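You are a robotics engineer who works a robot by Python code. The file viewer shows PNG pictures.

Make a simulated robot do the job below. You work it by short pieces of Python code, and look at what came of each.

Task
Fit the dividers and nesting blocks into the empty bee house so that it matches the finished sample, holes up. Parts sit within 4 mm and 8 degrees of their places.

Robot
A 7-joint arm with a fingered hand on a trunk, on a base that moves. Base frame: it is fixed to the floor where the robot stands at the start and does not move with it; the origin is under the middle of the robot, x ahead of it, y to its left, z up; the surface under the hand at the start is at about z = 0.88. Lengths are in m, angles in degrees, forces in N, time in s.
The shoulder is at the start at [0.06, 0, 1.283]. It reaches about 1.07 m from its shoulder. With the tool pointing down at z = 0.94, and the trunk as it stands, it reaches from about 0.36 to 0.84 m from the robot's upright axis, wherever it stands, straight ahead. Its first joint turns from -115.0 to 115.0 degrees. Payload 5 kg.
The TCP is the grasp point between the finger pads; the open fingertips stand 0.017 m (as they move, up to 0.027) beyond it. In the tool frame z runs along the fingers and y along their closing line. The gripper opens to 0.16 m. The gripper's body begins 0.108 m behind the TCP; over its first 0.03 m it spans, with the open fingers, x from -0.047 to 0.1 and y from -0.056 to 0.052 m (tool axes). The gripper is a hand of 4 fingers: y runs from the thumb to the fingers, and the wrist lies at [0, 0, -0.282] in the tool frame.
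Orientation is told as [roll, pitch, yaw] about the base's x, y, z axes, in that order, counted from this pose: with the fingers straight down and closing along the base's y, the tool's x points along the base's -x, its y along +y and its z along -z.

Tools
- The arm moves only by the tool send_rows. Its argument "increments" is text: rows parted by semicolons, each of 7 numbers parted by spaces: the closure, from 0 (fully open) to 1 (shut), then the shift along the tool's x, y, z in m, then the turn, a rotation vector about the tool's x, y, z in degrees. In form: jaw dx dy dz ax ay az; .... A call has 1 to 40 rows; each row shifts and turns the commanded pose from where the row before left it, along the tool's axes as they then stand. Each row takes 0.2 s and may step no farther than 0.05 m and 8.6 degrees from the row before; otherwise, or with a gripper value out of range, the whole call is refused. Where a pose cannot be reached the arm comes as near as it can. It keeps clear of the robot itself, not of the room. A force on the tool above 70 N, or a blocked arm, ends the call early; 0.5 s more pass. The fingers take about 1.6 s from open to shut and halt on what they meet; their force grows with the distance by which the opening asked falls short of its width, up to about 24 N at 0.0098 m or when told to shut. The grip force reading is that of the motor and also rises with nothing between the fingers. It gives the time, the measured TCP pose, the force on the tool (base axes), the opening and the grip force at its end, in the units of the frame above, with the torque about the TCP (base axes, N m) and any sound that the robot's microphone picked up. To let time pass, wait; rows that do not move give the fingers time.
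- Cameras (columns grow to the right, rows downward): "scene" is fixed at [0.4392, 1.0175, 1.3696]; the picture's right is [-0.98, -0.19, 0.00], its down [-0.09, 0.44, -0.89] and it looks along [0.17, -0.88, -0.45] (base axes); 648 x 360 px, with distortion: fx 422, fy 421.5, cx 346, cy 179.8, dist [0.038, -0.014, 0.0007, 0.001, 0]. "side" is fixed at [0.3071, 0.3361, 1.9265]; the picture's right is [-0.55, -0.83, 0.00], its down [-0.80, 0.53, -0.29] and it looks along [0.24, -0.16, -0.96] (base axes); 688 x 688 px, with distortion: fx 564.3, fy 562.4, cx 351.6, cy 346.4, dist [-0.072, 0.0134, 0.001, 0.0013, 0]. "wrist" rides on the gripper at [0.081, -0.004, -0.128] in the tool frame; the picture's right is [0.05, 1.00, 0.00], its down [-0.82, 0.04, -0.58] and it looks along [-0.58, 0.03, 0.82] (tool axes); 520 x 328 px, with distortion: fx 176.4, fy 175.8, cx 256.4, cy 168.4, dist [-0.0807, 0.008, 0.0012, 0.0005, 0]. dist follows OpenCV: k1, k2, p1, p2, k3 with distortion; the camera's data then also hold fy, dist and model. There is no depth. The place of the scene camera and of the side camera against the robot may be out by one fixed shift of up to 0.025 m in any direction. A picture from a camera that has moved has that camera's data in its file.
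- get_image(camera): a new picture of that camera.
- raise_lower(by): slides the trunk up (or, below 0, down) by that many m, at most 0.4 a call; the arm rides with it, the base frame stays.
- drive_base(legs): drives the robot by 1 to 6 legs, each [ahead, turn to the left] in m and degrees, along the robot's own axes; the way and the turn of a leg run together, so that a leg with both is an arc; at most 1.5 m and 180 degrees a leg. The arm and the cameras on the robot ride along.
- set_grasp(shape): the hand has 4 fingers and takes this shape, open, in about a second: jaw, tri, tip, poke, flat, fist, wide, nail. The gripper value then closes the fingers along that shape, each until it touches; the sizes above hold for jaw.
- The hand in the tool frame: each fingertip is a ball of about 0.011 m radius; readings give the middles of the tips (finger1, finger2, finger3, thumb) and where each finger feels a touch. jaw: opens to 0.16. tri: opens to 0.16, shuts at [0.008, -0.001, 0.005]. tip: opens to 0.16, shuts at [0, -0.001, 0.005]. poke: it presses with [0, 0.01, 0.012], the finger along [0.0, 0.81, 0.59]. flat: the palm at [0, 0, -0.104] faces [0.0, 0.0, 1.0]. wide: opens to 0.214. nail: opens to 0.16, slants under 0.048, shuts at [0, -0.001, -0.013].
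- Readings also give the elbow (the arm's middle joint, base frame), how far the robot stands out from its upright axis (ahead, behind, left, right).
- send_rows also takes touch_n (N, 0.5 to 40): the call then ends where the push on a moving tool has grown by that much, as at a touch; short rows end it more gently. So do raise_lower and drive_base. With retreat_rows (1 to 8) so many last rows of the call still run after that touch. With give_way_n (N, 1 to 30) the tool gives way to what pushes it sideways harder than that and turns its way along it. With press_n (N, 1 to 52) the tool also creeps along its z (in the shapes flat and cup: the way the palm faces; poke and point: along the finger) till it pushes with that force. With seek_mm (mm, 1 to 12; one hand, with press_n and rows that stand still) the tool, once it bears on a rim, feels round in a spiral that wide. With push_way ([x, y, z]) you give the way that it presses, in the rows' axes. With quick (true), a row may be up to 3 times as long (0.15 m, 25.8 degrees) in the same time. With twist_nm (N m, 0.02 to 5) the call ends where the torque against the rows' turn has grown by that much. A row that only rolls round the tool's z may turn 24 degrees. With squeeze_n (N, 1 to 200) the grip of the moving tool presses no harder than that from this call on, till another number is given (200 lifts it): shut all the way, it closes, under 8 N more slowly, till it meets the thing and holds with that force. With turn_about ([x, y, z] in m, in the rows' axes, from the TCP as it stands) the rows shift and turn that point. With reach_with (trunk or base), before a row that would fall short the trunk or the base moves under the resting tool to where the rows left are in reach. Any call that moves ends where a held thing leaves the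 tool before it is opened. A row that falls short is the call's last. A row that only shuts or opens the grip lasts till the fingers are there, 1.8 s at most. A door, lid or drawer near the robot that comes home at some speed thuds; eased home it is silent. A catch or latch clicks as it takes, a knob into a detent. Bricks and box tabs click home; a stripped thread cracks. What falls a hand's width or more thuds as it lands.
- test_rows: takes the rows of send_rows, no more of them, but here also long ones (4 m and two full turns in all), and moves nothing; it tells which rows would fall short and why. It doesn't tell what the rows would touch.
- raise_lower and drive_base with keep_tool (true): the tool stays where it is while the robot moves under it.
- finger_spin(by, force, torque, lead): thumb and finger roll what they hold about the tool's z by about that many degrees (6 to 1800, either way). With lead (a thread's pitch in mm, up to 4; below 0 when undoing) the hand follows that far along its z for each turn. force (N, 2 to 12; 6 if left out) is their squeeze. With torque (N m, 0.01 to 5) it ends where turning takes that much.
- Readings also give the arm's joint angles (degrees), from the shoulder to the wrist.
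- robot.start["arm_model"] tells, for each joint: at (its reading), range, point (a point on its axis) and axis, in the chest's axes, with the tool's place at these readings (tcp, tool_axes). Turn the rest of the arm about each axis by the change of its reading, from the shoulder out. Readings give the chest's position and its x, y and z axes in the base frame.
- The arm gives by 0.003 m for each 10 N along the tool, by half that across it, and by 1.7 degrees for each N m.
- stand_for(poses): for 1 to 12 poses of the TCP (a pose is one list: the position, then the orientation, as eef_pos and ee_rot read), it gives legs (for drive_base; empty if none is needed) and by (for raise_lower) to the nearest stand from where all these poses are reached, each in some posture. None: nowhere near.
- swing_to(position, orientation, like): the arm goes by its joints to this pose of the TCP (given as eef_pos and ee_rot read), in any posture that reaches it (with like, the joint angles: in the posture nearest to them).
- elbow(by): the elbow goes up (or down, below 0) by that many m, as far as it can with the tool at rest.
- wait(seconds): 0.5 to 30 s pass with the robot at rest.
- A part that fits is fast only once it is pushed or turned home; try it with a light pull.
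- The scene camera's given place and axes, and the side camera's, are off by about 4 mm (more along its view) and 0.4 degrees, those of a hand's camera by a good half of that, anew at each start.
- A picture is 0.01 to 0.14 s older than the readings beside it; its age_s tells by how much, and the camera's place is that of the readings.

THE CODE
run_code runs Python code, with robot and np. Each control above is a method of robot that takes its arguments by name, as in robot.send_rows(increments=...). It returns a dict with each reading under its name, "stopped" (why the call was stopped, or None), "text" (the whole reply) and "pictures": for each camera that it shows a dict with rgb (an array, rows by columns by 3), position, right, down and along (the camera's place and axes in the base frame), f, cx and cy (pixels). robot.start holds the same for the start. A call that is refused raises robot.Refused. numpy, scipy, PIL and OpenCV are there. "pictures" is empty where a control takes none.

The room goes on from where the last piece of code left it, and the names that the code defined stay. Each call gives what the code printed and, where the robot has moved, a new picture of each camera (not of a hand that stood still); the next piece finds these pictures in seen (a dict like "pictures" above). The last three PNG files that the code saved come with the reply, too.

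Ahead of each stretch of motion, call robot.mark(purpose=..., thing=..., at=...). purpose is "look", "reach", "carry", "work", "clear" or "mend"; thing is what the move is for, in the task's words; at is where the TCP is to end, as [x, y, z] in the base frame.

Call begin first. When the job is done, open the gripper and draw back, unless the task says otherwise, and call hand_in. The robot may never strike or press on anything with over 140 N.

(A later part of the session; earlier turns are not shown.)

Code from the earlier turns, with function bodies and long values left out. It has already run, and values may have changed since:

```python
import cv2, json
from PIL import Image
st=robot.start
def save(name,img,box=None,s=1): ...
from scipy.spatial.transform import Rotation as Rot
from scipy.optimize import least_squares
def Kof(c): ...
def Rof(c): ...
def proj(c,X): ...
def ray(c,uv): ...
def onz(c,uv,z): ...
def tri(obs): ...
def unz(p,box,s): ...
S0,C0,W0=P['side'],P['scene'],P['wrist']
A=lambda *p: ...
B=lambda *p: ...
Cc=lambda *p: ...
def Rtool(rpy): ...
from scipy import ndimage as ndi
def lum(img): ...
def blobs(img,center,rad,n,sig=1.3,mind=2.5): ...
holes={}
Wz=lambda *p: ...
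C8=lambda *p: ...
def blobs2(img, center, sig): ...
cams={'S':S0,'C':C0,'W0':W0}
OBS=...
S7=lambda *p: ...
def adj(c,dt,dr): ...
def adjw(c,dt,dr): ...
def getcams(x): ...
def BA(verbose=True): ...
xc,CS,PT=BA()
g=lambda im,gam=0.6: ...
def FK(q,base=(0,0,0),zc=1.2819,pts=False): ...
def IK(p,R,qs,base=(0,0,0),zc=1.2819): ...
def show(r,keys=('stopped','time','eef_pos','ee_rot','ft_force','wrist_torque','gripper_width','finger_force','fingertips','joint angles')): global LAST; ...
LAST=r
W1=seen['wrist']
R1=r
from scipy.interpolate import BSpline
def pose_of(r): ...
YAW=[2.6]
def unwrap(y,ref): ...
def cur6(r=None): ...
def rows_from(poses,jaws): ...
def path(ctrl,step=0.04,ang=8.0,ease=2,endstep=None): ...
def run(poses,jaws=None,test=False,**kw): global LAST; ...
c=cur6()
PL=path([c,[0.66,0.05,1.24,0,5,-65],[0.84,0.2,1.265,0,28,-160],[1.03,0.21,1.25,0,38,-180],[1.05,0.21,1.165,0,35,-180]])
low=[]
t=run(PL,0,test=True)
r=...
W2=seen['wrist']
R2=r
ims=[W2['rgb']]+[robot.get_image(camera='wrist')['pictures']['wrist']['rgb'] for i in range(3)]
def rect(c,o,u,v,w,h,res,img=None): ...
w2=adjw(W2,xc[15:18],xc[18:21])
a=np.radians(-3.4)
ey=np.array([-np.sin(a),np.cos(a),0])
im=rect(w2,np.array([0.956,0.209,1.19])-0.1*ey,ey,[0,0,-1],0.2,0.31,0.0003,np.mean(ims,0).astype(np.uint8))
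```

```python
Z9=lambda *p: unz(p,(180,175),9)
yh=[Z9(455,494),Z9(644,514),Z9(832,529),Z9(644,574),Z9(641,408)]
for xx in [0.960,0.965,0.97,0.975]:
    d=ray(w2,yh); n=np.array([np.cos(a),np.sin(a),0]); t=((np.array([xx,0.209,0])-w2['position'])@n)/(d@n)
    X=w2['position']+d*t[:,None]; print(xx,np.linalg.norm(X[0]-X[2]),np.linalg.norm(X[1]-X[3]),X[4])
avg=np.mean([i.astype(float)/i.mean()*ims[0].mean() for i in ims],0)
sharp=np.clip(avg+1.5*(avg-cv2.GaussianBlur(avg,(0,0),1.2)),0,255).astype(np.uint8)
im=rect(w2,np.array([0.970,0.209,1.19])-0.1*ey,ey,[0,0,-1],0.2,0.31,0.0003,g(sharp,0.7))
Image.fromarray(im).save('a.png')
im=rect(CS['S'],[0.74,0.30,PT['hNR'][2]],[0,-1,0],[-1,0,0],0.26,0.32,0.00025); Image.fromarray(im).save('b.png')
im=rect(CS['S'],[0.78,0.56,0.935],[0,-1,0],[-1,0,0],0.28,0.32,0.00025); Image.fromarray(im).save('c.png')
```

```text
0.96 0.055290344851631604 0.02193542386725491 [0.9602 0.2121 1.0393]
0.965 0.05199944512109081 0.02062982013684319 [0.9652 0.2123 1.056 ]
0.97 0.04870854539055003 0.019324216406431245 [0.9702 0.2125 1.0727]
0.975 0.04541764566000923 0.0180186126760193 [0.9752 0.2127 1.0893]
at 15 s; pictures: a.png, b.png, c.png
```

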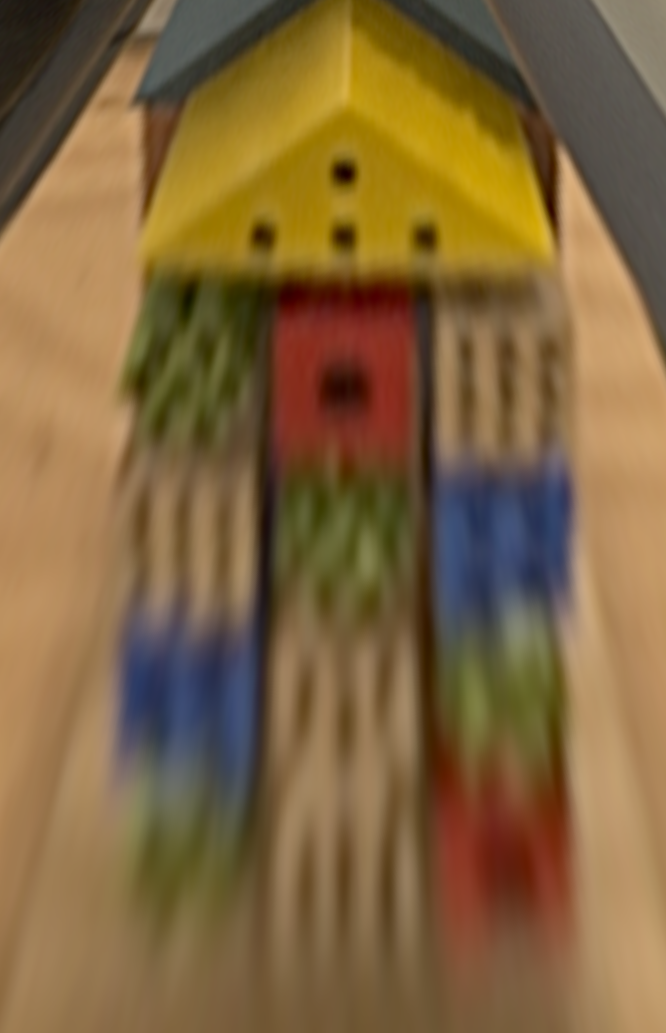

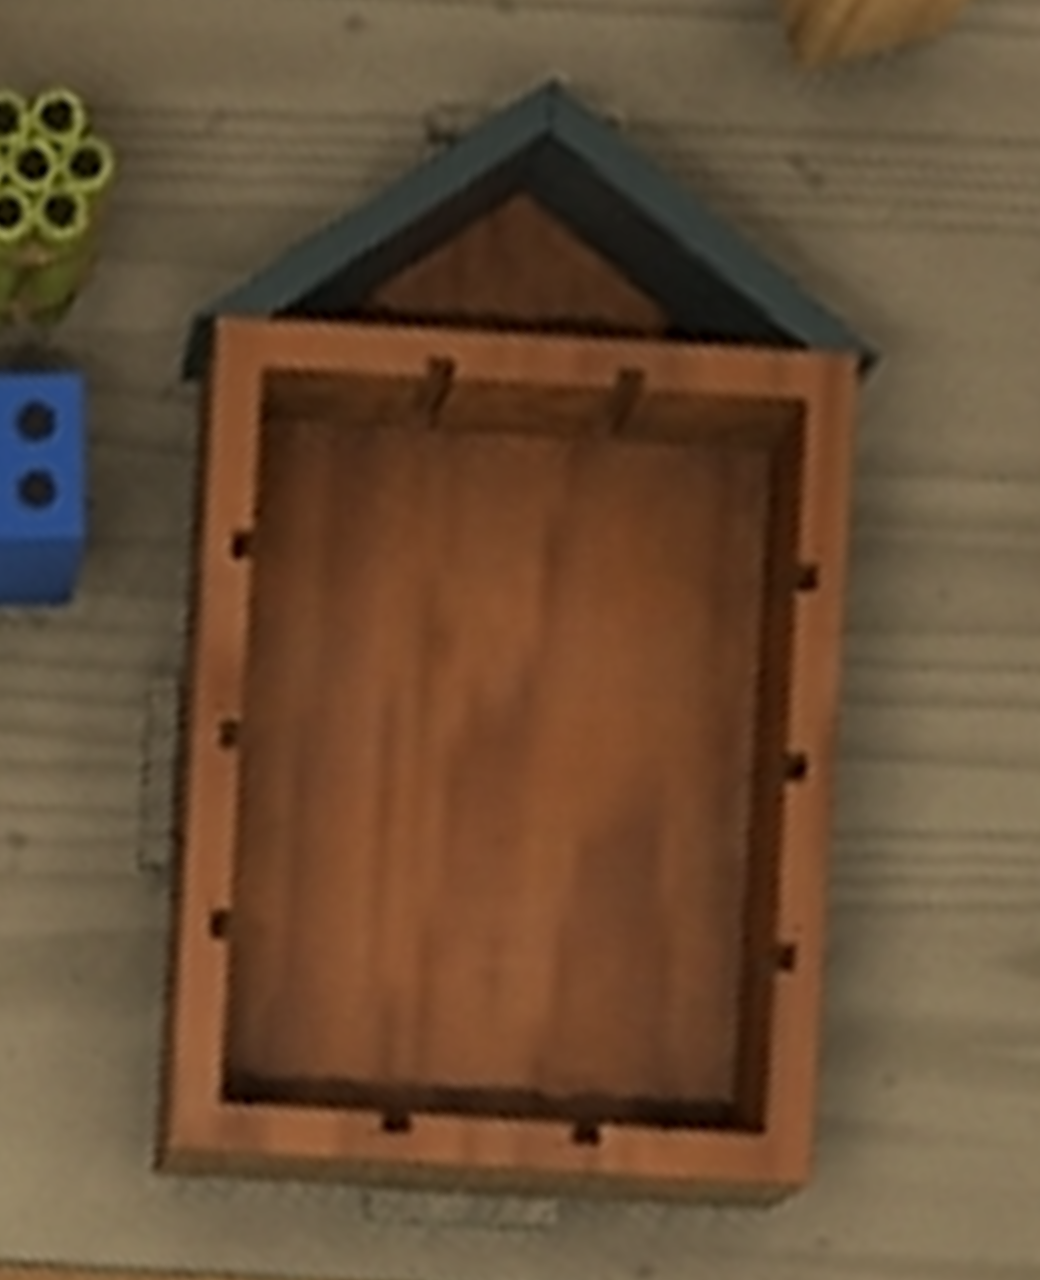

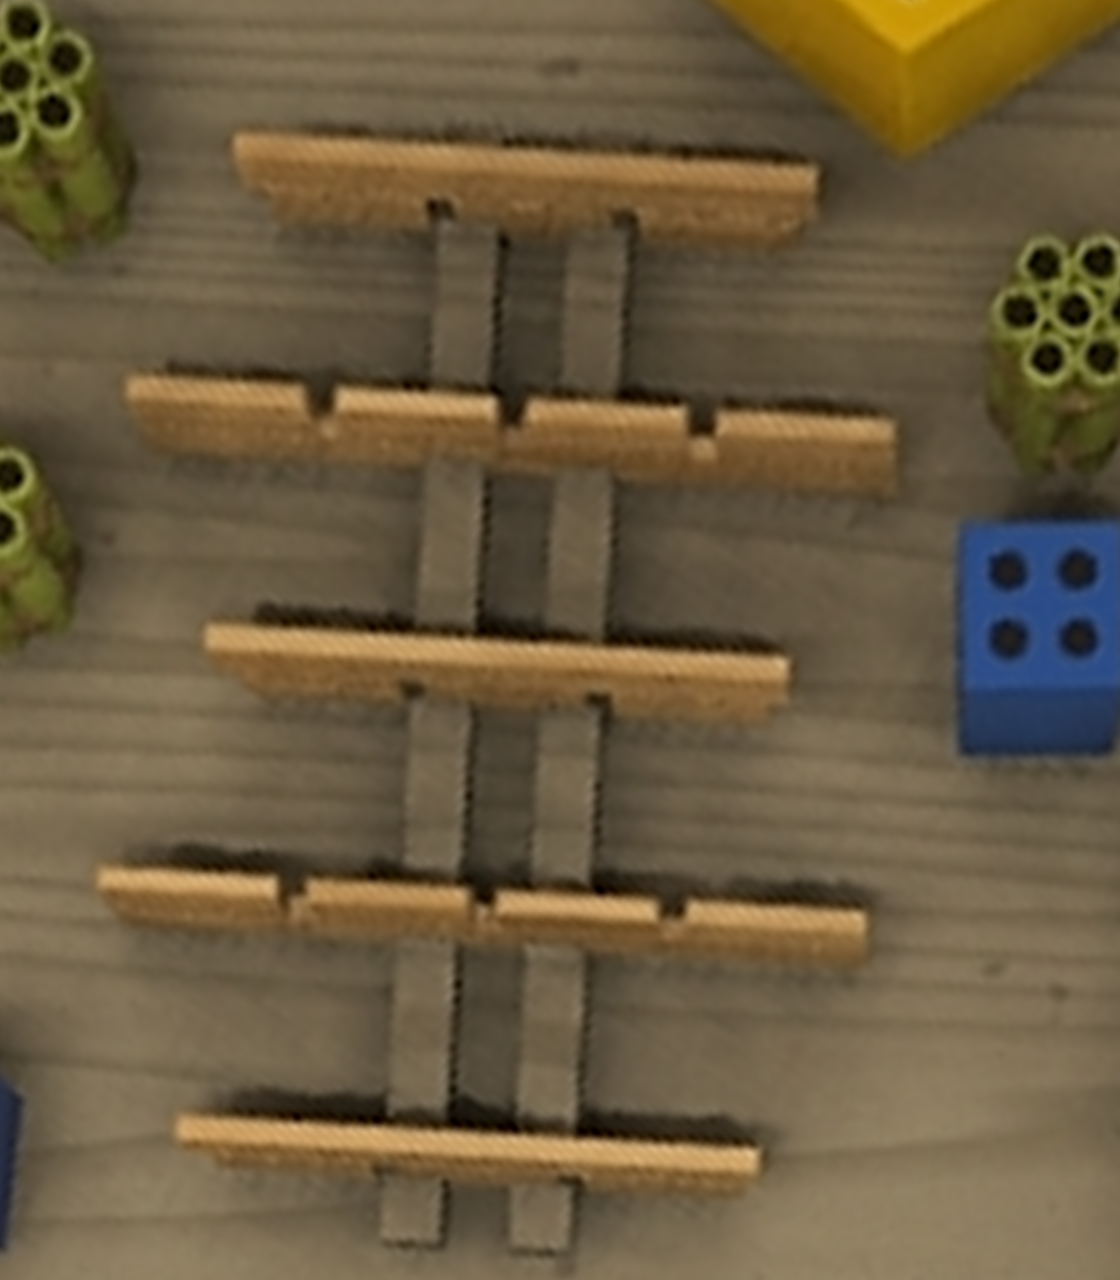

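```python
def kind(k): return 'gr' if k.startswith('gr') else 'blue' if k.startswith('blue') else 'tan' if k.startswith('tan') else 'red' if k.startswith('red') else 'yel'
HP={'blue':(np.array([[i,j] for i in(-1,1) for j in(-1,1)])*0.00835,0.0047),
    'tan':(np.array([[i,j] for i in(-1,0,1) for j in(-1,0,1)])*0.01185,0.0028),
    'red':(np.zeros((1,2)),0.0075),
    'gr':(np.r_[[[0,0]],[[0.0132*np.cos(t),0.0132*np.sin(t)] for t in np.radians(np.arange(0,360,60))]],0.0043),
    'yel':(np.array([[-0.0047,-0.0238],[-0.0047,0],[-0.0047,0.0238],[0.0141,0]]),0.0036)}
def rot2(a): a=np.radians(a); return np.array([[np.cos(a),-np.sin(a)],[np.sin(a),np.cos(a)]])
YW={}
for k,h in holes.items():
    X=onz(CS['S'],h,PT[k][2])[:,:2]; X-=X.mean(0); P_=HP[kind(k)][0]
    if kind(k)=='red': continue
    per={'gr':60,'yel':360}.get(kind(k),90); angs=np.arange(-per/2,per/2,0.1)
    e=[np.sum(np.min(np.linalg.norm((P_@rot2(t).T)[:,None]-X[None],axis=2),axis=1)**2) for t in angs]
    YW[k]=angs[np.argmin(e)]; print(k,round(YW[k],1),np.sqrt(min(e)/len(X))*1000)
def samp(img,uv): return ndi.map_coordinates(img,[uv[:,1],uv[:,0]],order=3,mode='nearest',prefilter=False)
def lin(img,ch=None):
    f=(img/255.)**2.2
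    f=f.max(axis=2) if ch is None else f@np.array(ch,float)
    return ndi.spline_filter(f,3)
def topgrid(kd,res=0.0007):
    u=np.arange(-0.03,0.03,res); G=np.array(np.meshgrid(u,u)).reshape(2,-1).T
    P_,rad=HP[kd]; d=np.min(np.linalg.norm(G[:,None]-P_[None],axis=2),axis=1)
    m={'gr':d<0.0062,'yel':d<0.007,'red':d<0.015}.get(kd,np.abs(G).max(1)<0.0172)
    return G[m],d[m]-rad
from scipy.optimize import minimize
from scipy.special import erf
def fit_top(c,k,p,yaw,free_yaw=False,L=None,rng=0.004):
    kd=kind(k); G,d=topgrid(kd); L=lin(c['rgb']) if L is None else L
    bl=np.linalg.norm(np.array(p)-c['position'])/c['f']*1.0
    T=erf(d/bl/1.41); T=T-T.mean(); T/=np.linalg.norm(T)
    def cost(x):
        X=np.c_[G@rot2(yaw+(x[2] if len(x)>2 else 0)).T+p[:2]+x[:2]/1000,np.full(len(G),p[2])]
        v=samp(L,proj(c,X)); v=v-v.mean(); return -(v@T)/(np.linalg.norm(v)+1e-9)
    gs=[np.array([i,j],float) for i in np.arange(-rng*1000,rng*1000+.1,2) for j in np.arange(-rng*1000,rng*1000+.1,2)]
    x=min(gs,key=cost)
    if free_yaw: x=np.r_[x,0]
    s=minimize(cost,x,method='Nelder-Mead',options=dict(xatol=0.01,fatol=1e-6,initial_simplex=np.r_[[x],x+np.eye(len(x))]))
    q=np.array(p,float); q[:2]+=s.x[:2]/1000
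    return q,yaw+(s.x[2] if free_yaw else 0),-s.fun
YW['red1']=0;YW['red2']=0
def addview(name,c,keys,sig=0.15,thr=0.8):
    global OBS
    cams[name]=c; cc=CS[name] if name in CS else adjw(c,xc[15:18],xc[18:21]); L=lin(c['rgb'])
    for k in keys:
        uv=proj(cc,PT[k])[0]
        if not(10<uv[0]<c['rgb'].shape[1]-10 and 10<uv[1]<c['rgb'].shape[0]-10): continue
        q,_,sc_=fit_top(cc,k,PT[k],YW[k],L=L)
        print(name,k,np.round((q-PT[k])[:2]*1000,1),round(sc_,2))
        if sc_>thr:
            OBS=[o for o in OBS if not(o[0]==name and o[1]==k)]+[(name,k,proj(cc,q)[0],sig)]
OBS=[o for o in OBS if not (o[0]=='S' and o[1]=='hNL') and not(o[0]=='W0' and o[1]=='yel')]
addview('S',S0,list(holes),0.08)
addview('C',C0,list(holes),0.15,0.7)
addview('W0',W0,['gr4','red2','tan4','tan2'])
addview('W1',W1,['gr4','red2','tan4','tan2','tan3','red1','tan1','gr2'])
xc,CS,PT=BA()
```

```text
blueA -7.3 0.09644530886977391
blueB 0.5 0.1376156877510867
gr1 -10.6 0.1883099578216439
gr2 -8.8 0.20939763112124912
gr3 -28.2 0.21328294082621588
gr4 10.5 0.30620848667393963
tan1 15.2 0.1196313716577096
tan2 42.0 0.14784684137851384
tan3 -30.6 0.14059624825857073
tan4 6.7 0.1466161980643701
yel 176.5 0.09772036510920022
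S blueA [ 0.1 -0.1] 0.98
S blueB [ 0. -0.] 0.98
S gr1 [0.1 0. ] 0.89
S gr2 [-0.  0.] 0.89
S gr3 [0. 0.] 0.89
S gr4 [ 0.1 -0. ] 0.89
S red1 [-0.1 -0.2] 0.94
S red2 [ 0.1 -0.1] 0.95
S tan1 [ 0.1 -0. ] 0.96
S tan2 [0.1 0.1] 0.96
S tan3 [-0.3 -0. ] 0.95
S tan4 [ 0.1 -0.1] 0.94
S yel [0.2 0. ] 0.95
C blueA [ 0.1 -0.2] 0.99
C blueB [ 0.2 -0.2] 0.92
C gr1 [ 0.1 -0.2] 0.93
C gr2 [-0.  -0.2] 0.93
C gr3 [ 0.2 -0.4] 0.85
C gr4 [0.6 0.7] 0.32
C red1 [ 0.1 -0.8] 0.92
C red2 [-0.7 -1.4] 0.8
C tan1 [ 0.6 -1.3] 0.68
C tan2 [ 1.  -2.1] 0.42
C tan3 [-0.1 -0.8] 0.65
C tan4 [ 0.3 -1.2] 0.59
C yel [ 0.3 -0. ] 0.94
W0 gr4 [0.2 0.2] 0.94
W0 red2 [ 0.  -0.3] 0.98
W0 tan4 [0.4 0.2] 0.94
W0 tan2 [ 0.1 -0.2] 0.81
W1 gr4 [2.2 2.1] 0.94
W1 red2 [2.4 1.3] 0.96
W1 tan4 [2.4 2.1] 0.96
W1 tan2 [2.3 0.9] 0.88
W1 tan3 [2.3 2. ] 0.98
W1 red1 [2.1 0.6] 0.98
W1 tan1 [2.9 0.6] 0.77
W1 gr2 [ 3.1 -2.3] 0.48
cost 18.509700859898093 180
shift [ 0.001   0.0063 -0.0044] S [-0.0031  0.0012  0.0018] [-0.0058 -0.0015 -0.2751] C [ 0.0032 -0.0008 -0.0022] [ 0.2992 -0.1293 -0.0186] W [-0.004  -0.0008 -0.0037] [-0.0992  0.0061  0.0433]
bFL [0.8398 0.5948 0.892 ] [2.8 3.3 3.1] [('S', [0.2, 0.3]), ('C', [-0.2, -0.2])]
bFR [ 0.7822 -0.2817  0.892 ] [2.3 2.6 3.1] [('S', [-0.1, 0.3]), ('W0', [-0.8, 0.5])]
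bNR [ 0.3997 -0.2559  0.892 ] [1.4 2.2 3.1] [('S', [0.4, 0.6]), ('W0', [-0.0, 0.7])]
blueA [0.4981 0.5895 0.9565] [2.1 3.  2.8] [('S', [0.0, 0.0]), ('C', [-0.1, -0.0])]
blueB [0.6244 0.303  0.9566] [1.7 2.2 2.8] [('W0', [-0.5, 0.5]), ('S', [-0.0, -0.0]), ('C', [0.1, 0.0])]
gr1 [0.7551 0.5558 0.9565] [2.4 3.  2.8] [('S', [0.0, 0.0]), ('C', [-0.0, -0.0])]
gr2 [0.6523 0.5701 0.9566] [2.2 3.  2.8] [('S', [0.0, 0.0]), ('C', [-0.0, 0.0])]
gr3 [0.6967 0.2952 0.9566] [1.8 2.3 2.8] [('S', [-0.0, -0.0]), ('C', [0.0, 0.0])]
gr4 [ 0.4947 -0.221   0.9566] [1.  1.9 2.8] [('S', [-0.0, 0.0]), ('W0', [-0.0, -0.0]), ('W1', [-0.0, -0.0])]
hFL [0.6642 0.2463 0.9414] [1.9 2.3 2.9] [('S', [0.0, 0.0]), ('C', [-0.0, 0.1])]
hFR [0.6531 0.087  0.9414] [1.7 2.2 2.9] [('S', [-0.2, -0.3]), ('C', [0.7, 0.4])]
hNL [0.4549 0.2599 0.9414] [1.6 2.7 2.9] [('C', [-0.1, -0.0]), ('W0', [0.0, -0.1])]
hNR [0.4447 0.1012 0.9414] [1.3 2.  2.9] [('S', [0.1, -0.0]), ('C', [0.4, 0.1]), ('W0', [0.1, 0.8])]
red1 [ 0.6926 -0.0213  0.9564] [1.5 1.9 2.8] [('S', [0.0, -0.0]), ('C', [0.0, 0.0]), ('W1', [0.1, 0.1])]
red2 [ 0.6097 -0.224   0.9565] [1.3 1.9 2.8] [('S', [0.0, -0.0]), ('C', [-0.2, -0.0]), ('W0', [0.1, 0.0]), ('W1', [-0.0, -0.2])]
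tFL [0.8671 0.6435 0.881 ] [3.  3.4 3.1] [('S', [0.1, 0.0]), ('C', [-0.0, 0.0])]
tFR [ 0.8079 -0.3321  0.881 ] [2.4 2.8 3.1] [('S', [0.1, -0.3]), ('W0', [0.8, -0.6]), ('C', [0.2, 0.0])]
tNR [ 0.3807 -0.3051  0.881 ] [1.3 2.2 3.1] [('S', [0.3, 0.4]), ('W0', [0.0, 0.4])]
tan1 [0.769  0.0762 0.9566] [1.8 2.  2.8] [('C', [-0.2, -0.0]), ('S', [0.0, 0.0])]
tan2 [ 0.7075 -0.1034  0.9565] [1.5 1.9 2.8] [('C', [-0.1, -0.1]), ('S', [0.0, 0.0]), ('W0', [-0.1, 0.0]), ('W1', [0.1, 0.0])]
tan3 [ 0.4858 -0.0637  0.9565] [1.  1.7 2.8] [('C', [0.2, 0.1]), ('W0', [0.1, -0.1]), ('S', [-0.0, -0.0]), ('W1', [-0.1, -0.0])]
tan4 [ 0.4666 -0.1379  0.9566] [1.  1.8 2.8] [('C', [-0.0, -0.3]), ('S', [-0.0, 0.0]), ('W0', [-0.0, -0.0]), ('W1', [-0.1, 0.0])]
yel [0.793  0.3345 0.9564] [2.1 2.4 2.8] [('S', [-0.0, -0.0]), ('C', [0.0, -0.0])]
fix S [0.2472 0.1287]
fix S [ 0.2579 -0.2655]
fix S [ 0.4741 -0.0244]
at 15 s; pictures: none, as the robot has not moved
```

```python
def gray(img,ch=(0.6,0.3,0.1)): return ndi.spline_filter(img.astype(float)@np.array(ch),3)
def edge_pts(c,G,P,Q,side,pol,n=3,w=2.5,minc=3):
    """measured edge points of segment PQ; side: 3D direction toward the 'inner' face; pol=+1 inner brighter, -1 darker, 0 any"""
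    P,Q=np.array(P,float),np.array(Q,float); out=[]
    for i in range(n):
        t=np.linspace(i/n,(i+1)/n,25); X=P+(Q-P)*t[:,None]; uv=proj(c,X)
        if ((X-c['position'])@c['along']).min()<0.02 or uv.min()<4 or uv[:,0].max()>G.shape[1]-5 or uv[:,1].max()>G.shape[0]-5: continue
        tg=uv[-1]-uv[0]; nr=np.array([-tg[1],tg[0]])/np.linalg.norm(tg)
        if (proj(c,X[12]+np.array(side)*0.001)[0]-uv[12])@nr<0: nr=-nr
        s=np.arange(-w-1,w+1.01,0.05)
        pr=samp(G,(uv[None]+s[:,None,None]*nr).reshape(-1,2)).reshape(len(s),-1).mean(1)
        gr=np.gradient(ndi.gaussian_filter1d(pr,6,mode='nearest'),s); gr=np.abs(gr) if pol==0 else gr*pol
        gr[np.abs(s)>w]=-1e9; j=np.argmax(gr)
        if abs(s[j])>w-0.08 or gr[j]<minc: continue
        out.append((t[12],uv[12]+s[j]*nr,nr,gr[j]))
    return out
def fit_edges(model,x0,views,free,prior=None,iters=3,w=2.5,verbose=True,ch=(0.6,0.3,0.1)):
    """model(x)-> dict name:(P,Q,side,pol,n); views: list of (cam, filter)"""
    x=dict(x0); Gs=[gray(c['rgb'],ch) for c,f in views]
    for it in range(iters):
        E=model(x); M=[]
        for vi,(c,f) in enumerate(views):
            for nm,(P,Q,sd,pol,n) in E.items():
                if f(nm):
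                    for t,uv,nr,gq in edge_pts(c,Gs[vi],P,Q,sd,pol,n,w if it==0 else min(w,1.5)): M.append((vi,nm,t,uv,nr))
        def res(v):
            y=dict(x); y.update(zip(free,v)); E=model(y); r=[]
            for vi,nm,t,uv,nr in M:
                P,Q=np.array(E[nm][0]),np.array(E[nm][1]); r.append((proj(views[vi][0],P+(Q-P)*t)[0]-uv)@nr/0.2)
            if prior: r+=[(y[k]-m)/s for k,(m,s) in prior.items()]
            return np.array(r)
        s=least_squares(res,[x[k] for k in free],loss='soft_l1',x_scale='jac'); x.update(zip(free,s.x))
    if verbose:
        sd=np.sqrt(np.diag(np.linalg.pinv(s.jac.T@s.jac)))
        print(' '.join(f"{k}={x[k]:.4f}({e:.4f})" for k,e in zip(free,sd)),'n',len(M),'rms px %.2f'%(0.2*np.sqrt(np.mean(s.fun[:len(M)]**2))))
        if verbose>1:
            for vi in range(len(views)):
                d={}
                for m,f in zip(M,s.fun):
                    if m[0]==vi: d.setdefault(m[1],[]).append(round(f*0.2,2))
                print('  view',vi,{k:[float(q) for q in v] for k,v in d.items()})
    return x
def overlay(name,c,E,box,s,gam=0.8):
    im=cv2.resize(g(c['rgb'],gam)[box[1]:box[3],box[0]:box[2]],None,fx=s,fy=s,interpolation=cv2.INTER_CUBIC)
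    for e in (E.values() if isinstance(E,dict) else E):
        P,Q=np.array(e[0]),np.array(e[1]); uv=proj(c,P+(Q-P)*np.linspace(0,1,12)[:,None])
        p=((uv-np.array(box[:2])+.5)*s-.5)
        cv2.polylines(im,[np.round(p*16).astype(np.int32)],False,(0,255,255),1,cv2.LINE_AA,4)
    Image.fromarray(im).save(name)
def frame(x):
    R=np.eye(3); R[:2,:2]=rot2(x['yaw']); o=np.array([x['x'],x['y'],x['z']])
    return (lambda u,v,w=0: o+R@np.array([u,v,w])),R
def house(x):
    F,R=frame(x); a,b,t,p,w,s=x['a'],x['b'],x['t'],x['p'],x['w'],x['s']; U,V=R[:,0],R[:,1]; E={}
    for sg,nm in((1,'L'),(-1,'R')):
        for i in range(4):
            u=(i-1.5)*p; E[f'in{nm}{i}']=(F(u-.015,sg*b),F(u+.015,sg*b),sg*V,1,1)
        E['out'+nm]=(F(-a,sg*(b+t)),F(a,sg*(b+t)),-sg*V,0,4)
        for i in range(3):
            u=(i-1)*p
            for q in(1,-1): E[f'sl{nm}{i}{q}']=(F(u+q*w/2,sg*(b+.001)),F(u+q*w/2,sg*(b+s-.0015)),q*U,1,1)
            E[f'sb{nm}{i}']=(F(u-.001,sg*(b+s)),F(u+.001,sg*(b+s)),sg*V,1,1)
    for sg,nm in((1,'F'),(-1,'N')):
        for i in range(3):
            v=(i-1)*p; E[f'in{nm}{i}']=(F(sg*a,v-.015),F(sg*a,v+.015),sg*U,1,1)
        E['out'+nm]=(F(sg*(a+t),-b+.005),F(sg*(a+t),b-.005),-sg*U,1,3)
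        for i in range(2):
            v=(i-.5)*p
            for q in(1,-1): E[f'sl{nm}{i}{q}']=(F(sg*(a+.001),v+q*w/2),F(sg*(a+s-.0015),v+q*w/2),q*V,1,1)
            E[f'sb{nm}{i}']=(F(sg*(a+s),v-.001),F(sg*(a+s),v+.001),sg*U,1,1)
    return E
H=dict(x=0.5547,y=0.1732,z=0.9414,yaw=-3.5,a=0.093,b=0.069,t=0.012,p=0.048,w=0.007,s=0.005)
H=fit_edges(house,H,[(CS['S'],lambda n:n!='outL'),(CS['C'],lambda n:n[:2] in('in','ou') and n[2]!='F' )],['x','y','z','yaw','a','b','t','p','w','s'],verbose=2,ch=(1,0,0))
overlay('a.png',CS['S'],house(H),(280,265,430,425),8)
overlay('b.png',CS['C'],house(H),(295,145,430,220),10)
```

```text
x=0.5545(0.0001) y=0.1738(0.0001) z=0.9423(0.0002) yaw=-3.5707(0.0517) a=0.0929(0.0001) b=0.0688(0.0001) t=0.0118(0.0002) p=0.0479(0.0001) w=0.0069(0.0002) s=0.0049(0.0002) n 75 rms px 0.15
  view 0 {'inL0': [-0.01], 'inL1': [-0.11], 'inL2': [-0.06], 'inL3': [-0.01], 'slL01': [-0.05], 'slL0-1': [-0.25], 'sbL0': [0.05], 'slL11': [0.05], 'slL1-1': [-0.04], 'sbL1': [-0.05], 'slL21': [0.1], 'slL2-1': [-0.09], 'sbL2': [-0.0], 'inR0': [-0.15], 'inR1': [-0.1], 'inR2': [-0.05], 'inR3': [-0.05], 'outR': [-0.11, -0.36, -0.21, -0.06], 'slR01': [0.1], 'slR0-1': [-0.04], 'sbR0': [-0.05], 'slR11': [-0.0], 'slR1-1': [-0.04], 'sbR1': [-0.1], 'slR21': [0.04], 'slR2-1': [0.01], 'sbR2': [-0.05], 'inF0': [0.03], 'inF1': [0.03], 'inF2': [0.04], 'outF': [0.11, 0.06, 0.11], 'slF01': [0.05], 'slF0-1': [-0.04], 'sbF0': [0.09], 'slF11': [0.15], 'slF1-1': [-0.04], 'sbF1': [0.14], 'inN0': [-0.0], 'inN1': [-0.06], 'inN2': [-0.06], 'outN': [-0.01, -0.0, 0.05], 'slN01': [0.05], 'slN0-1': [0.1], 'sbN0': [-0.0], 'slN11': [-0.05], 'slN1-1': [-0.04], 'sbN1': [-0.0]}
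  view 1 {'inL0': [-0.01], 'inL1': [0.09], 'inL2': [0.69], 'inL3': [0.24], 'outL': [0.01, 0.16, 0.01, 0.11], 'inR0': [0.01], 'inR1': [0.01], 'inR2': [0.26], 'inR3': [0.31], 'outF': [0.25, 0.3, 0.3], 'inN0': [0.05], 'inN1': [0.25], 'inN2': [0.04], 'outN': [-0.4, -0.1, -0.0]}
at 15 s; pictures: a.png, b.png
```

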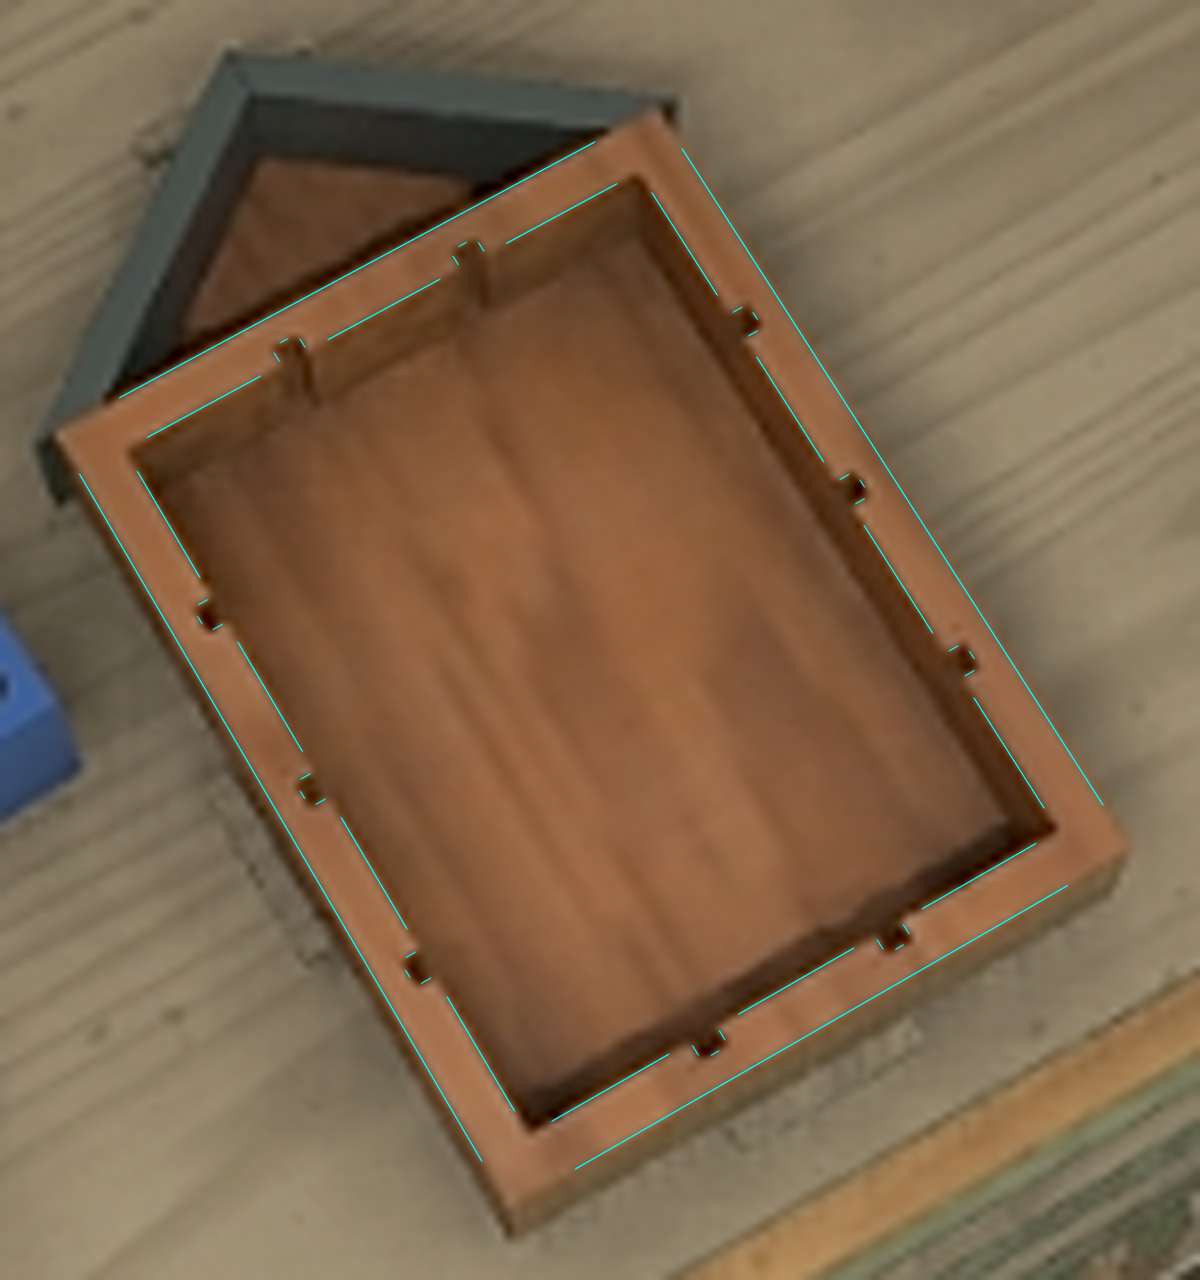

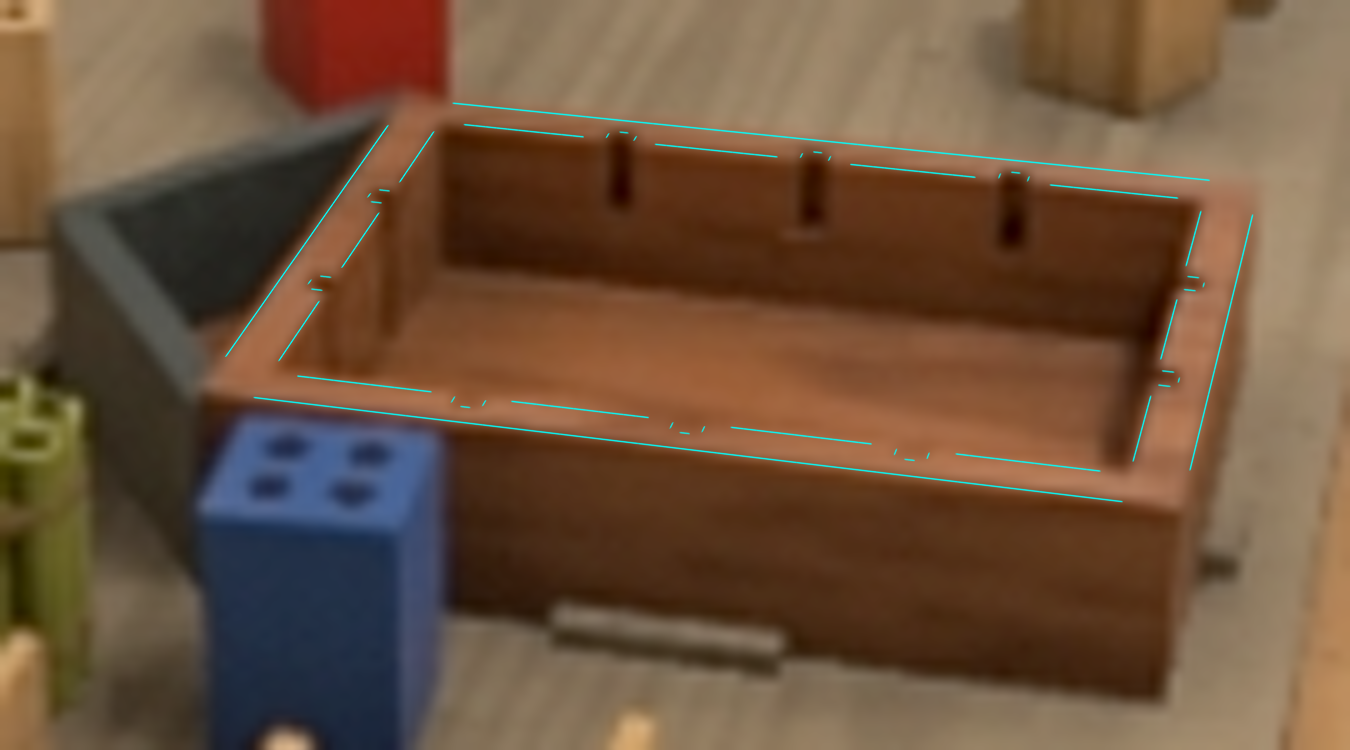

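```python
def divider(x):
    # u along the length, v across, origin at the middle of the top edge
    F,R0_=frame(x); Rr=R0_@Rot.from_euler('xy',[x.get('roll',0),x.get('pitch',0)],degrees=True).as_matrix()
    o=np.array([x['x'],x['y'],x['z']]); F=lambda u,v,w=0: o+Rr@np.array([u,v,w]); U,V,Wv=Rr.T
    l,t=x['l'],x['t']; E={}
    segs=[((i-1.5)*.048-.015,(i-1.5)*.048+.015) for i in range(4)] if l>0.085 else [(-.068+i*.034,-.068+(i+1)*.034) for i in range(4)]
    for sg,nm in((1,'P'),(-1,'M')):
        for i,(u0,u1) in enumerate(segs): E[f'top{nm}{i}']=(F(u0,sg*t/2),F(u1,sg*t/2),-sg*V,1,1)
        E['end'+nm]=(F(sg*l,-.0012),F(sg*l,.0012),-sg*U,1,1)
        if l>0.085:
            for i in range(3): E[f'slot{nm}{i}']=(F((i-1)*.048+sg*x['w']/2,-.0012),F((i-1)*.048+sg*x['w']/2,.0012),sg*U,1,1)
    return E
DV={}
S0c=BA(False)[1]['S']
for nm,(px,py,l) in {'s3':(527,163,.0735),'l2':(511,411,.097),'s2':(498,654,.0735),'l1':(483,902,.097),'s1':(469,1146,.0735)}.items():
    X=np.array([0.78-py*.00025,0.56-px*.00025]); X=X+[0.0045-(0.74-X[0])*0.009,0.004]
    d=dict(x=X[0],y=X[1],z=0.933,yaw=86.6,l=l,t=0.006,w=0.007)
    d=fit_edges(divider,d,[(CS['S'],lambda n:True),(CS['C'],lambda n:n[:3]=='top')],['x','y','z','yaw','l','t']+(['w'] if l>.08 else []),verbose=1,w=2.0)
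    DV[nm]=d
E=[e for d in DV.values() for e in divider(d).values()]
overlay('a.png',CS['S'],E,(135,310,295,490),7)
overlay('b.png',CS['C'],E,(215,200,405,310),7)
# heights from the scene picture
Z10=lambda *p: unz(p,(295,145),10)
def onplane(c,uv,o,n):
    d=ray(c,uv); t=((np.array(o)-c['position'])@n)/(d@n); return c['position']+d*t[:,None]
F,Rh=frame(H)
print('floor',onplane(CS['C'],[Z10(600,280),Z10(1000,324)],F(0,-0.069),Rh[:,1])[:,2],'slot bottom',onplane(CS['C'],[Z10(620,208),Z10(1012,248)],F(0,-0.069),Rh[:,1])[:,2])
print('board',onplane(CS['C'],[Z10(900,668),Z10(1150,697)],F(0,0.081),Rh[:,1])[:,2])
def block(x):
    F,R=frame(x); h=x['h']; E={}
    for i in range(4):
        n=np.r_[rot2(90*i)@[1,0],0]; t_=np.r_[rot2(90*i)@[0,1],0]
        E[f'e{i}']=(F(*(n*h-t_*.015)),F(*(n*h+t_*.015)),-R@n,1,2)
    return E
for k,ch in [('blueA',(-.5,0,1)),('blueB',(-.5,0,1)),('tan3',(1,0,0)),('tan4',(1,0,0)),('tan1',(1,0,0)),('tan2',(1,0,0))]:
    fit_edges(block,dict(x=PT[k][0],y=PT[k][1],z=PT[k][2],yaw=YW[k],h=.02),[(CS['S'],lambda n:True)],['x','y','yaw','h'],ch=ch)
```

```text
x=0.7435(0.0004) y=0.4319(0.0003) z=0.9342(0.0007) yaw=86.3723(0.1689) l=0.0734(0.0003) t=0.0064(0.0002) n 18 rms px 0.06
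x=0.6815(0.0004) y=0.4358(0.0001) z=0.9338(0.0008) yaw=86.4953(0.1187) l=0.0966(0.0003) t=0.0058(0.0002) w=0.0076(0.0003) n 24 rms px 0.08
x=0.6199(0.0005) y=0.4394(0.0003) z=0.9347(0.0011) yaw=86.5751(0.1499) l=0.0733(0.0003) t=0.0062(0.0002) n 18 rms px 0.04
x=0.5584(0.0006) y=0.4437(0.0002) z=0.9321(0.0018) yaw=86.3666(0.1093) l=0.0967(0.0003) t=0.0055(0.0002) w=0.0071(0.0003) n 24 rms px 0.09
x=0.4964(0.0018) y=0.4471(0.0009) z=0.9347(0.0088) yaw=86.4364(0.1363) l=0.0731(0.0007) t=0.0061(0.0002) n 18 rms px 0.04
floor [0.9039 0.904 ] slot bottom [0.9241 0.9246]
board [0.896  0.8969]
x=0.4977(0.0002) y=0.5889(0.0002) yaw=-6.4101(1.2245) h=0.0199(0.0002) n 8 rms px 0.14
x=0.6242(0.0002) y=0.3028(0.0002) yaw=0.5750(1.1335) h=0.0201(0.0001) n 8 rms px 0.09
x=0.4857(0.0002) y=-0.0637(0.0002) yaw=-31.0330(1.1287) h=0.0204(0.0001) n 8 rms px 0.07
x=0.4664(0.0002) y=-0.1378(0.0002) yaw=6.4397(1.0770) h=0.0202(0.0001) n 8 rms px 0.04
x=0.7687(0.0002) y=0.0763(0.0002) yaw=14.7065(1.1078) h=0.0202(0.0001) n 8 rms px 0.00
x=0.7070(0.0002) y=-0.1031(0.0002) yaw=41.1462(1.1730) h=0.0202(0.0002) n 8 rms px 0.05
at 15 s; pictures: a.png, b.png
```

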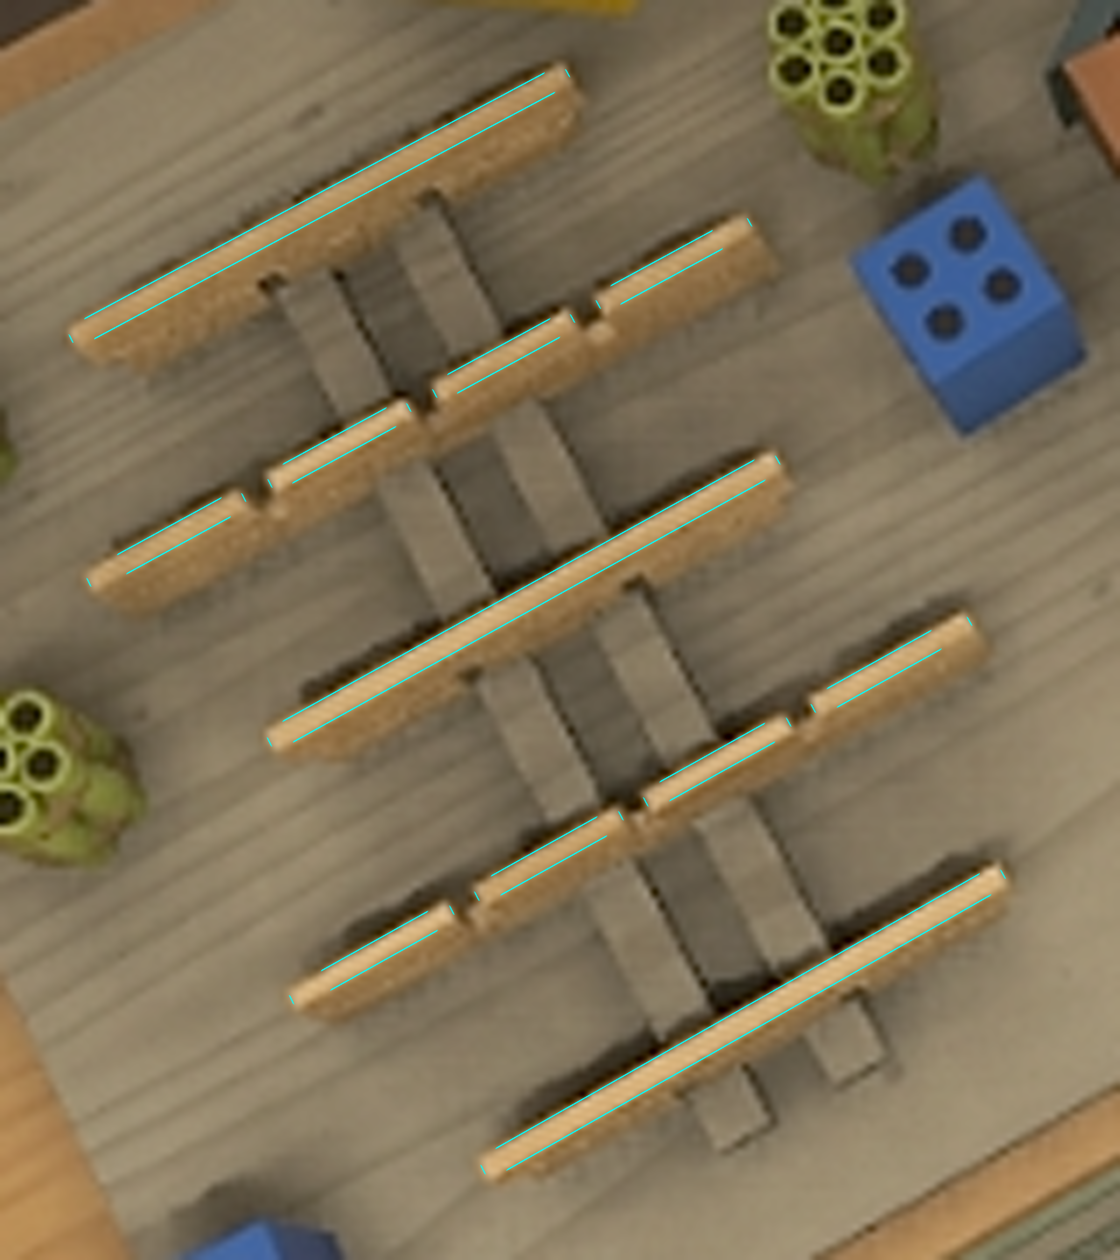

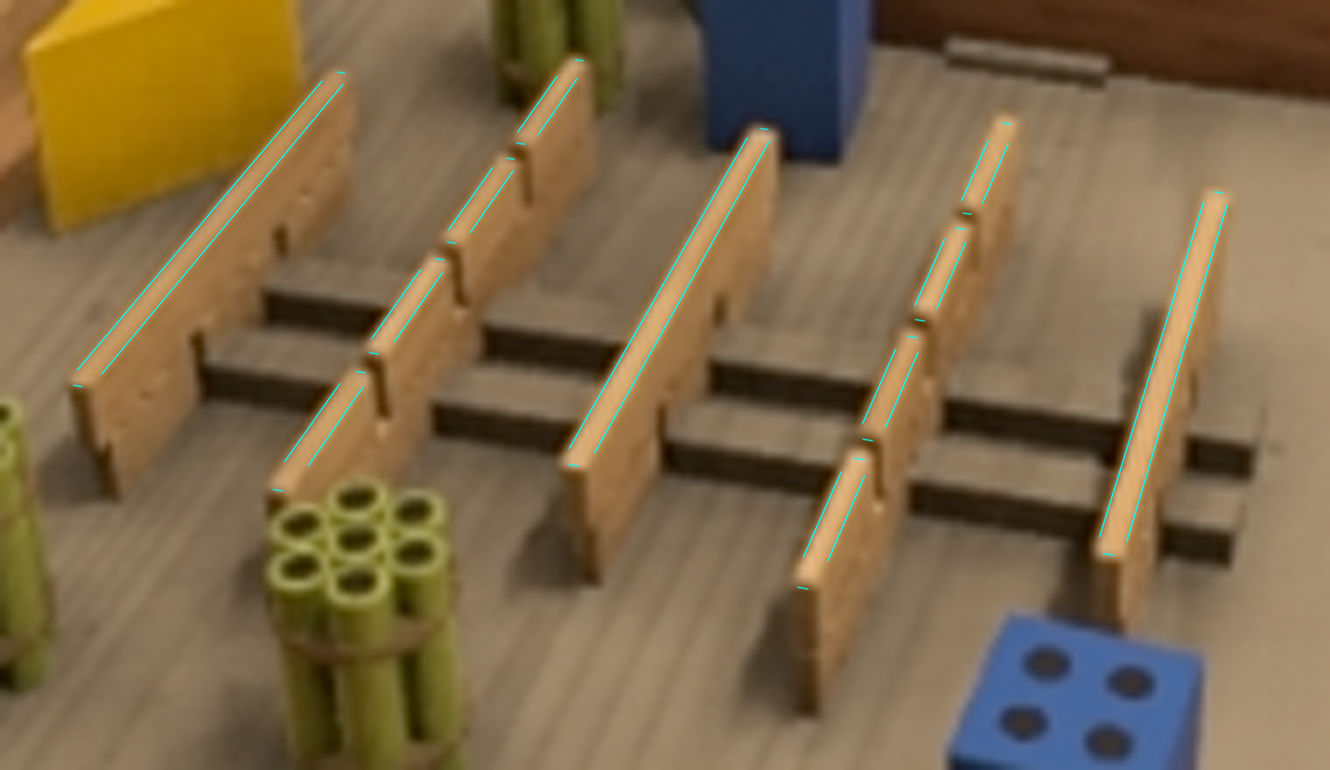

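```python
def hand_pts(p,shape='jaw'):
    R=Rtool(p[3:6]); w=0.105-0.08*p[6] if len(p)>6 else 0.105
    pts=[[x,y,z] for x in(-0.045,0,0.045) for y in(-w,0,w) for z in (0.025,-0.02)]+[[x,y,z] for x in(-0.07,0,0.1) for y in(-0.06,0,0.06) for z in(-0.108,-0.16)]
    return np.array(pts)@R.T+p[:3]
def clear_sample(PP):
    lo,hi=np.array([0.895,0.12,0.88]),np.array([0.975,0.305,1.18])
    return min(np.linalg.norm(np.maximum(0,np.maximum(lo-hand_pts(p),hand_pts(p)-hi)),axis=1).min() for p in PP)
c=cur6(); print(c)
d=DV['l2']; yw=d['yaw']-180
PP=path([np.r_[c,0],[1.035,0.21,1.255,0,38,-180,0],[0.84,0.26,1.28,0,25,-160,0.1],[0.70,0.41,1.17,0,3,-104,0.6],[d['x'],d['y'],1.04,0,0,yw,0.8],[d['x'],d['y'],0.975,0,0,yw,0.8]])
print(len(PP),clear_sample(PP),clear_sample(PP[3:])); t=run(PP,test=True)
if 'short' not in t['text']:
    robot.mark(purpose='reach',thing='long divider',at=[d['x'],d['y'],0.93])
    r=run(PP); show(r)
```

```text
[   1.0506    0.2107    1.1661    0.       35.1    -179.9   ]
21 0.020083780319493497 0.020083780319493497
20 every row is in reach
fingertips at the last pose, as now bent (base frame): [[0.773, 0.46, 0.968], [0.772, 0.43, 0.968], [0.77, 0.4, 0.968], [0.59, 0.442, 0.97]]
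stopped=None | time=19.3 | eef_pos=[0.6812, 0.4371, 0.9733] | ee_rot=[-0.2, 0.1, -93.7] | ft_force=[-0.3, 0.0, -0.2] | wrist_torque=[0.01, 0.0, 0.02] | gripper_width=0.0325 | finger_force=0.0 | fingertips=[[0.0301, 0.0257, 0.0061], [-0.0004, 0.026, 0.0059], [-0.03, 0.0261, 0.0064], [0.0003, -0.029, 0.0033]] | joint angles=[-40.0, 51.5, -22.2, 85.7, 8.9, 55.6, 0.8]
at 19 s; pictures: scene, wrist, side
```

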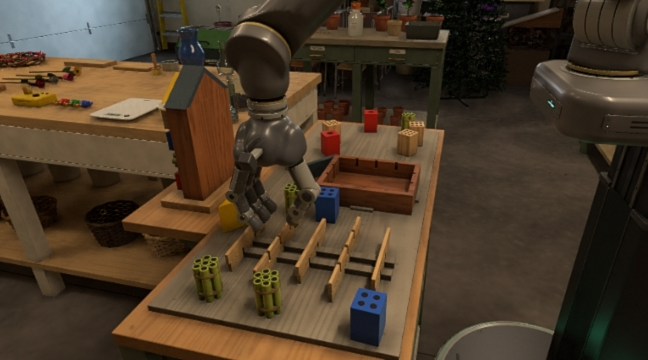

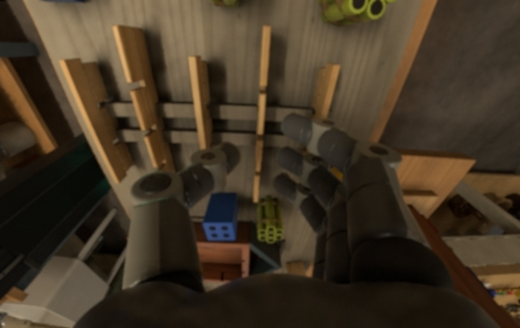

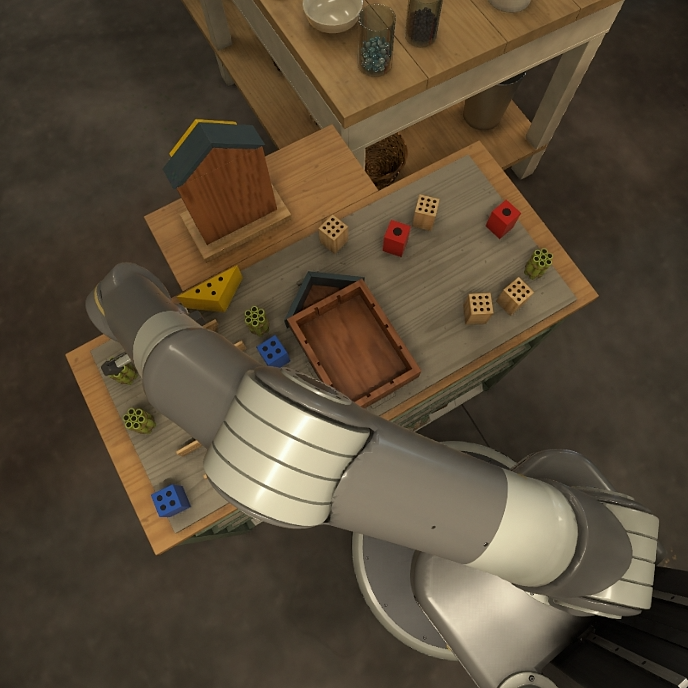

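```python
W3=seen['wrist']; C3=seen['scene']; R3=r
p,R=pose_of(r); print('cam in tool',R.T@(W3['position']-p),Rof(W3)@R)
for Wk,Rk in((W0,st),(W1,R1),(W2,R2)):
    p_,R_=pose_of(Rk); print(R_.T@(Wk['position']-p_),(Rof(Wk)@R_)[2])
w3=adjw(W3,xc[15:18],xc[18:21])
E=[e for d in DV.values() for e in divider(d).values()]+list(house(H).values())
overlay('a.png',w3,E,(40,0,400,290),4)
tp=np.array(r['fingertips'])@R.T+p
def circ(c,X,rad=0.011):
    v=X-c['position']; v/=np.linalg.norm(v); a=np.cross(v,[0.1,0.2,1]); a/=np.linalg.norm(a); b=np.cross(v,a)
    t=np.linspace(0,2*np.pi,17); Q=X+rad*(np.outer(np.cos(t),a)+np.outer(np.sin(t),b)); return [(Q[i],Q[i+1]) for i in range(16)]
overlay('b.png',adj(C3,xc[0:3]+xc[9:12],xc[12:15]),sum([circ(CS['C'],X) for X in tp],[]),(215,100,345,280),6,0.6)
overlay('c.png',w3,sum([circ(w3,X) for X in tp],[]),(150,90,400,250),5,0.5)
```

```text
cam in tool [ 0.0829 -0.0042 -0.1285] [[ 0.052   0.9986 -0.0008]
 [-0.8136  0.0419 -0.58  ]
 [-0.5791  0.0308  0.8147]]
[ 0.0792 -0.0032 -0.1274] [-0.5753  0.03    0.8174]
[ 0.0798 -0.0024 -0.1276] [-0.5785  0.0271  0.8152]
[ 0.0813 -0.003  -0.1278] [-0.5757  0.0316  0.817 ]
at 19 s; pictures: a.png, b.png, c.png
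```

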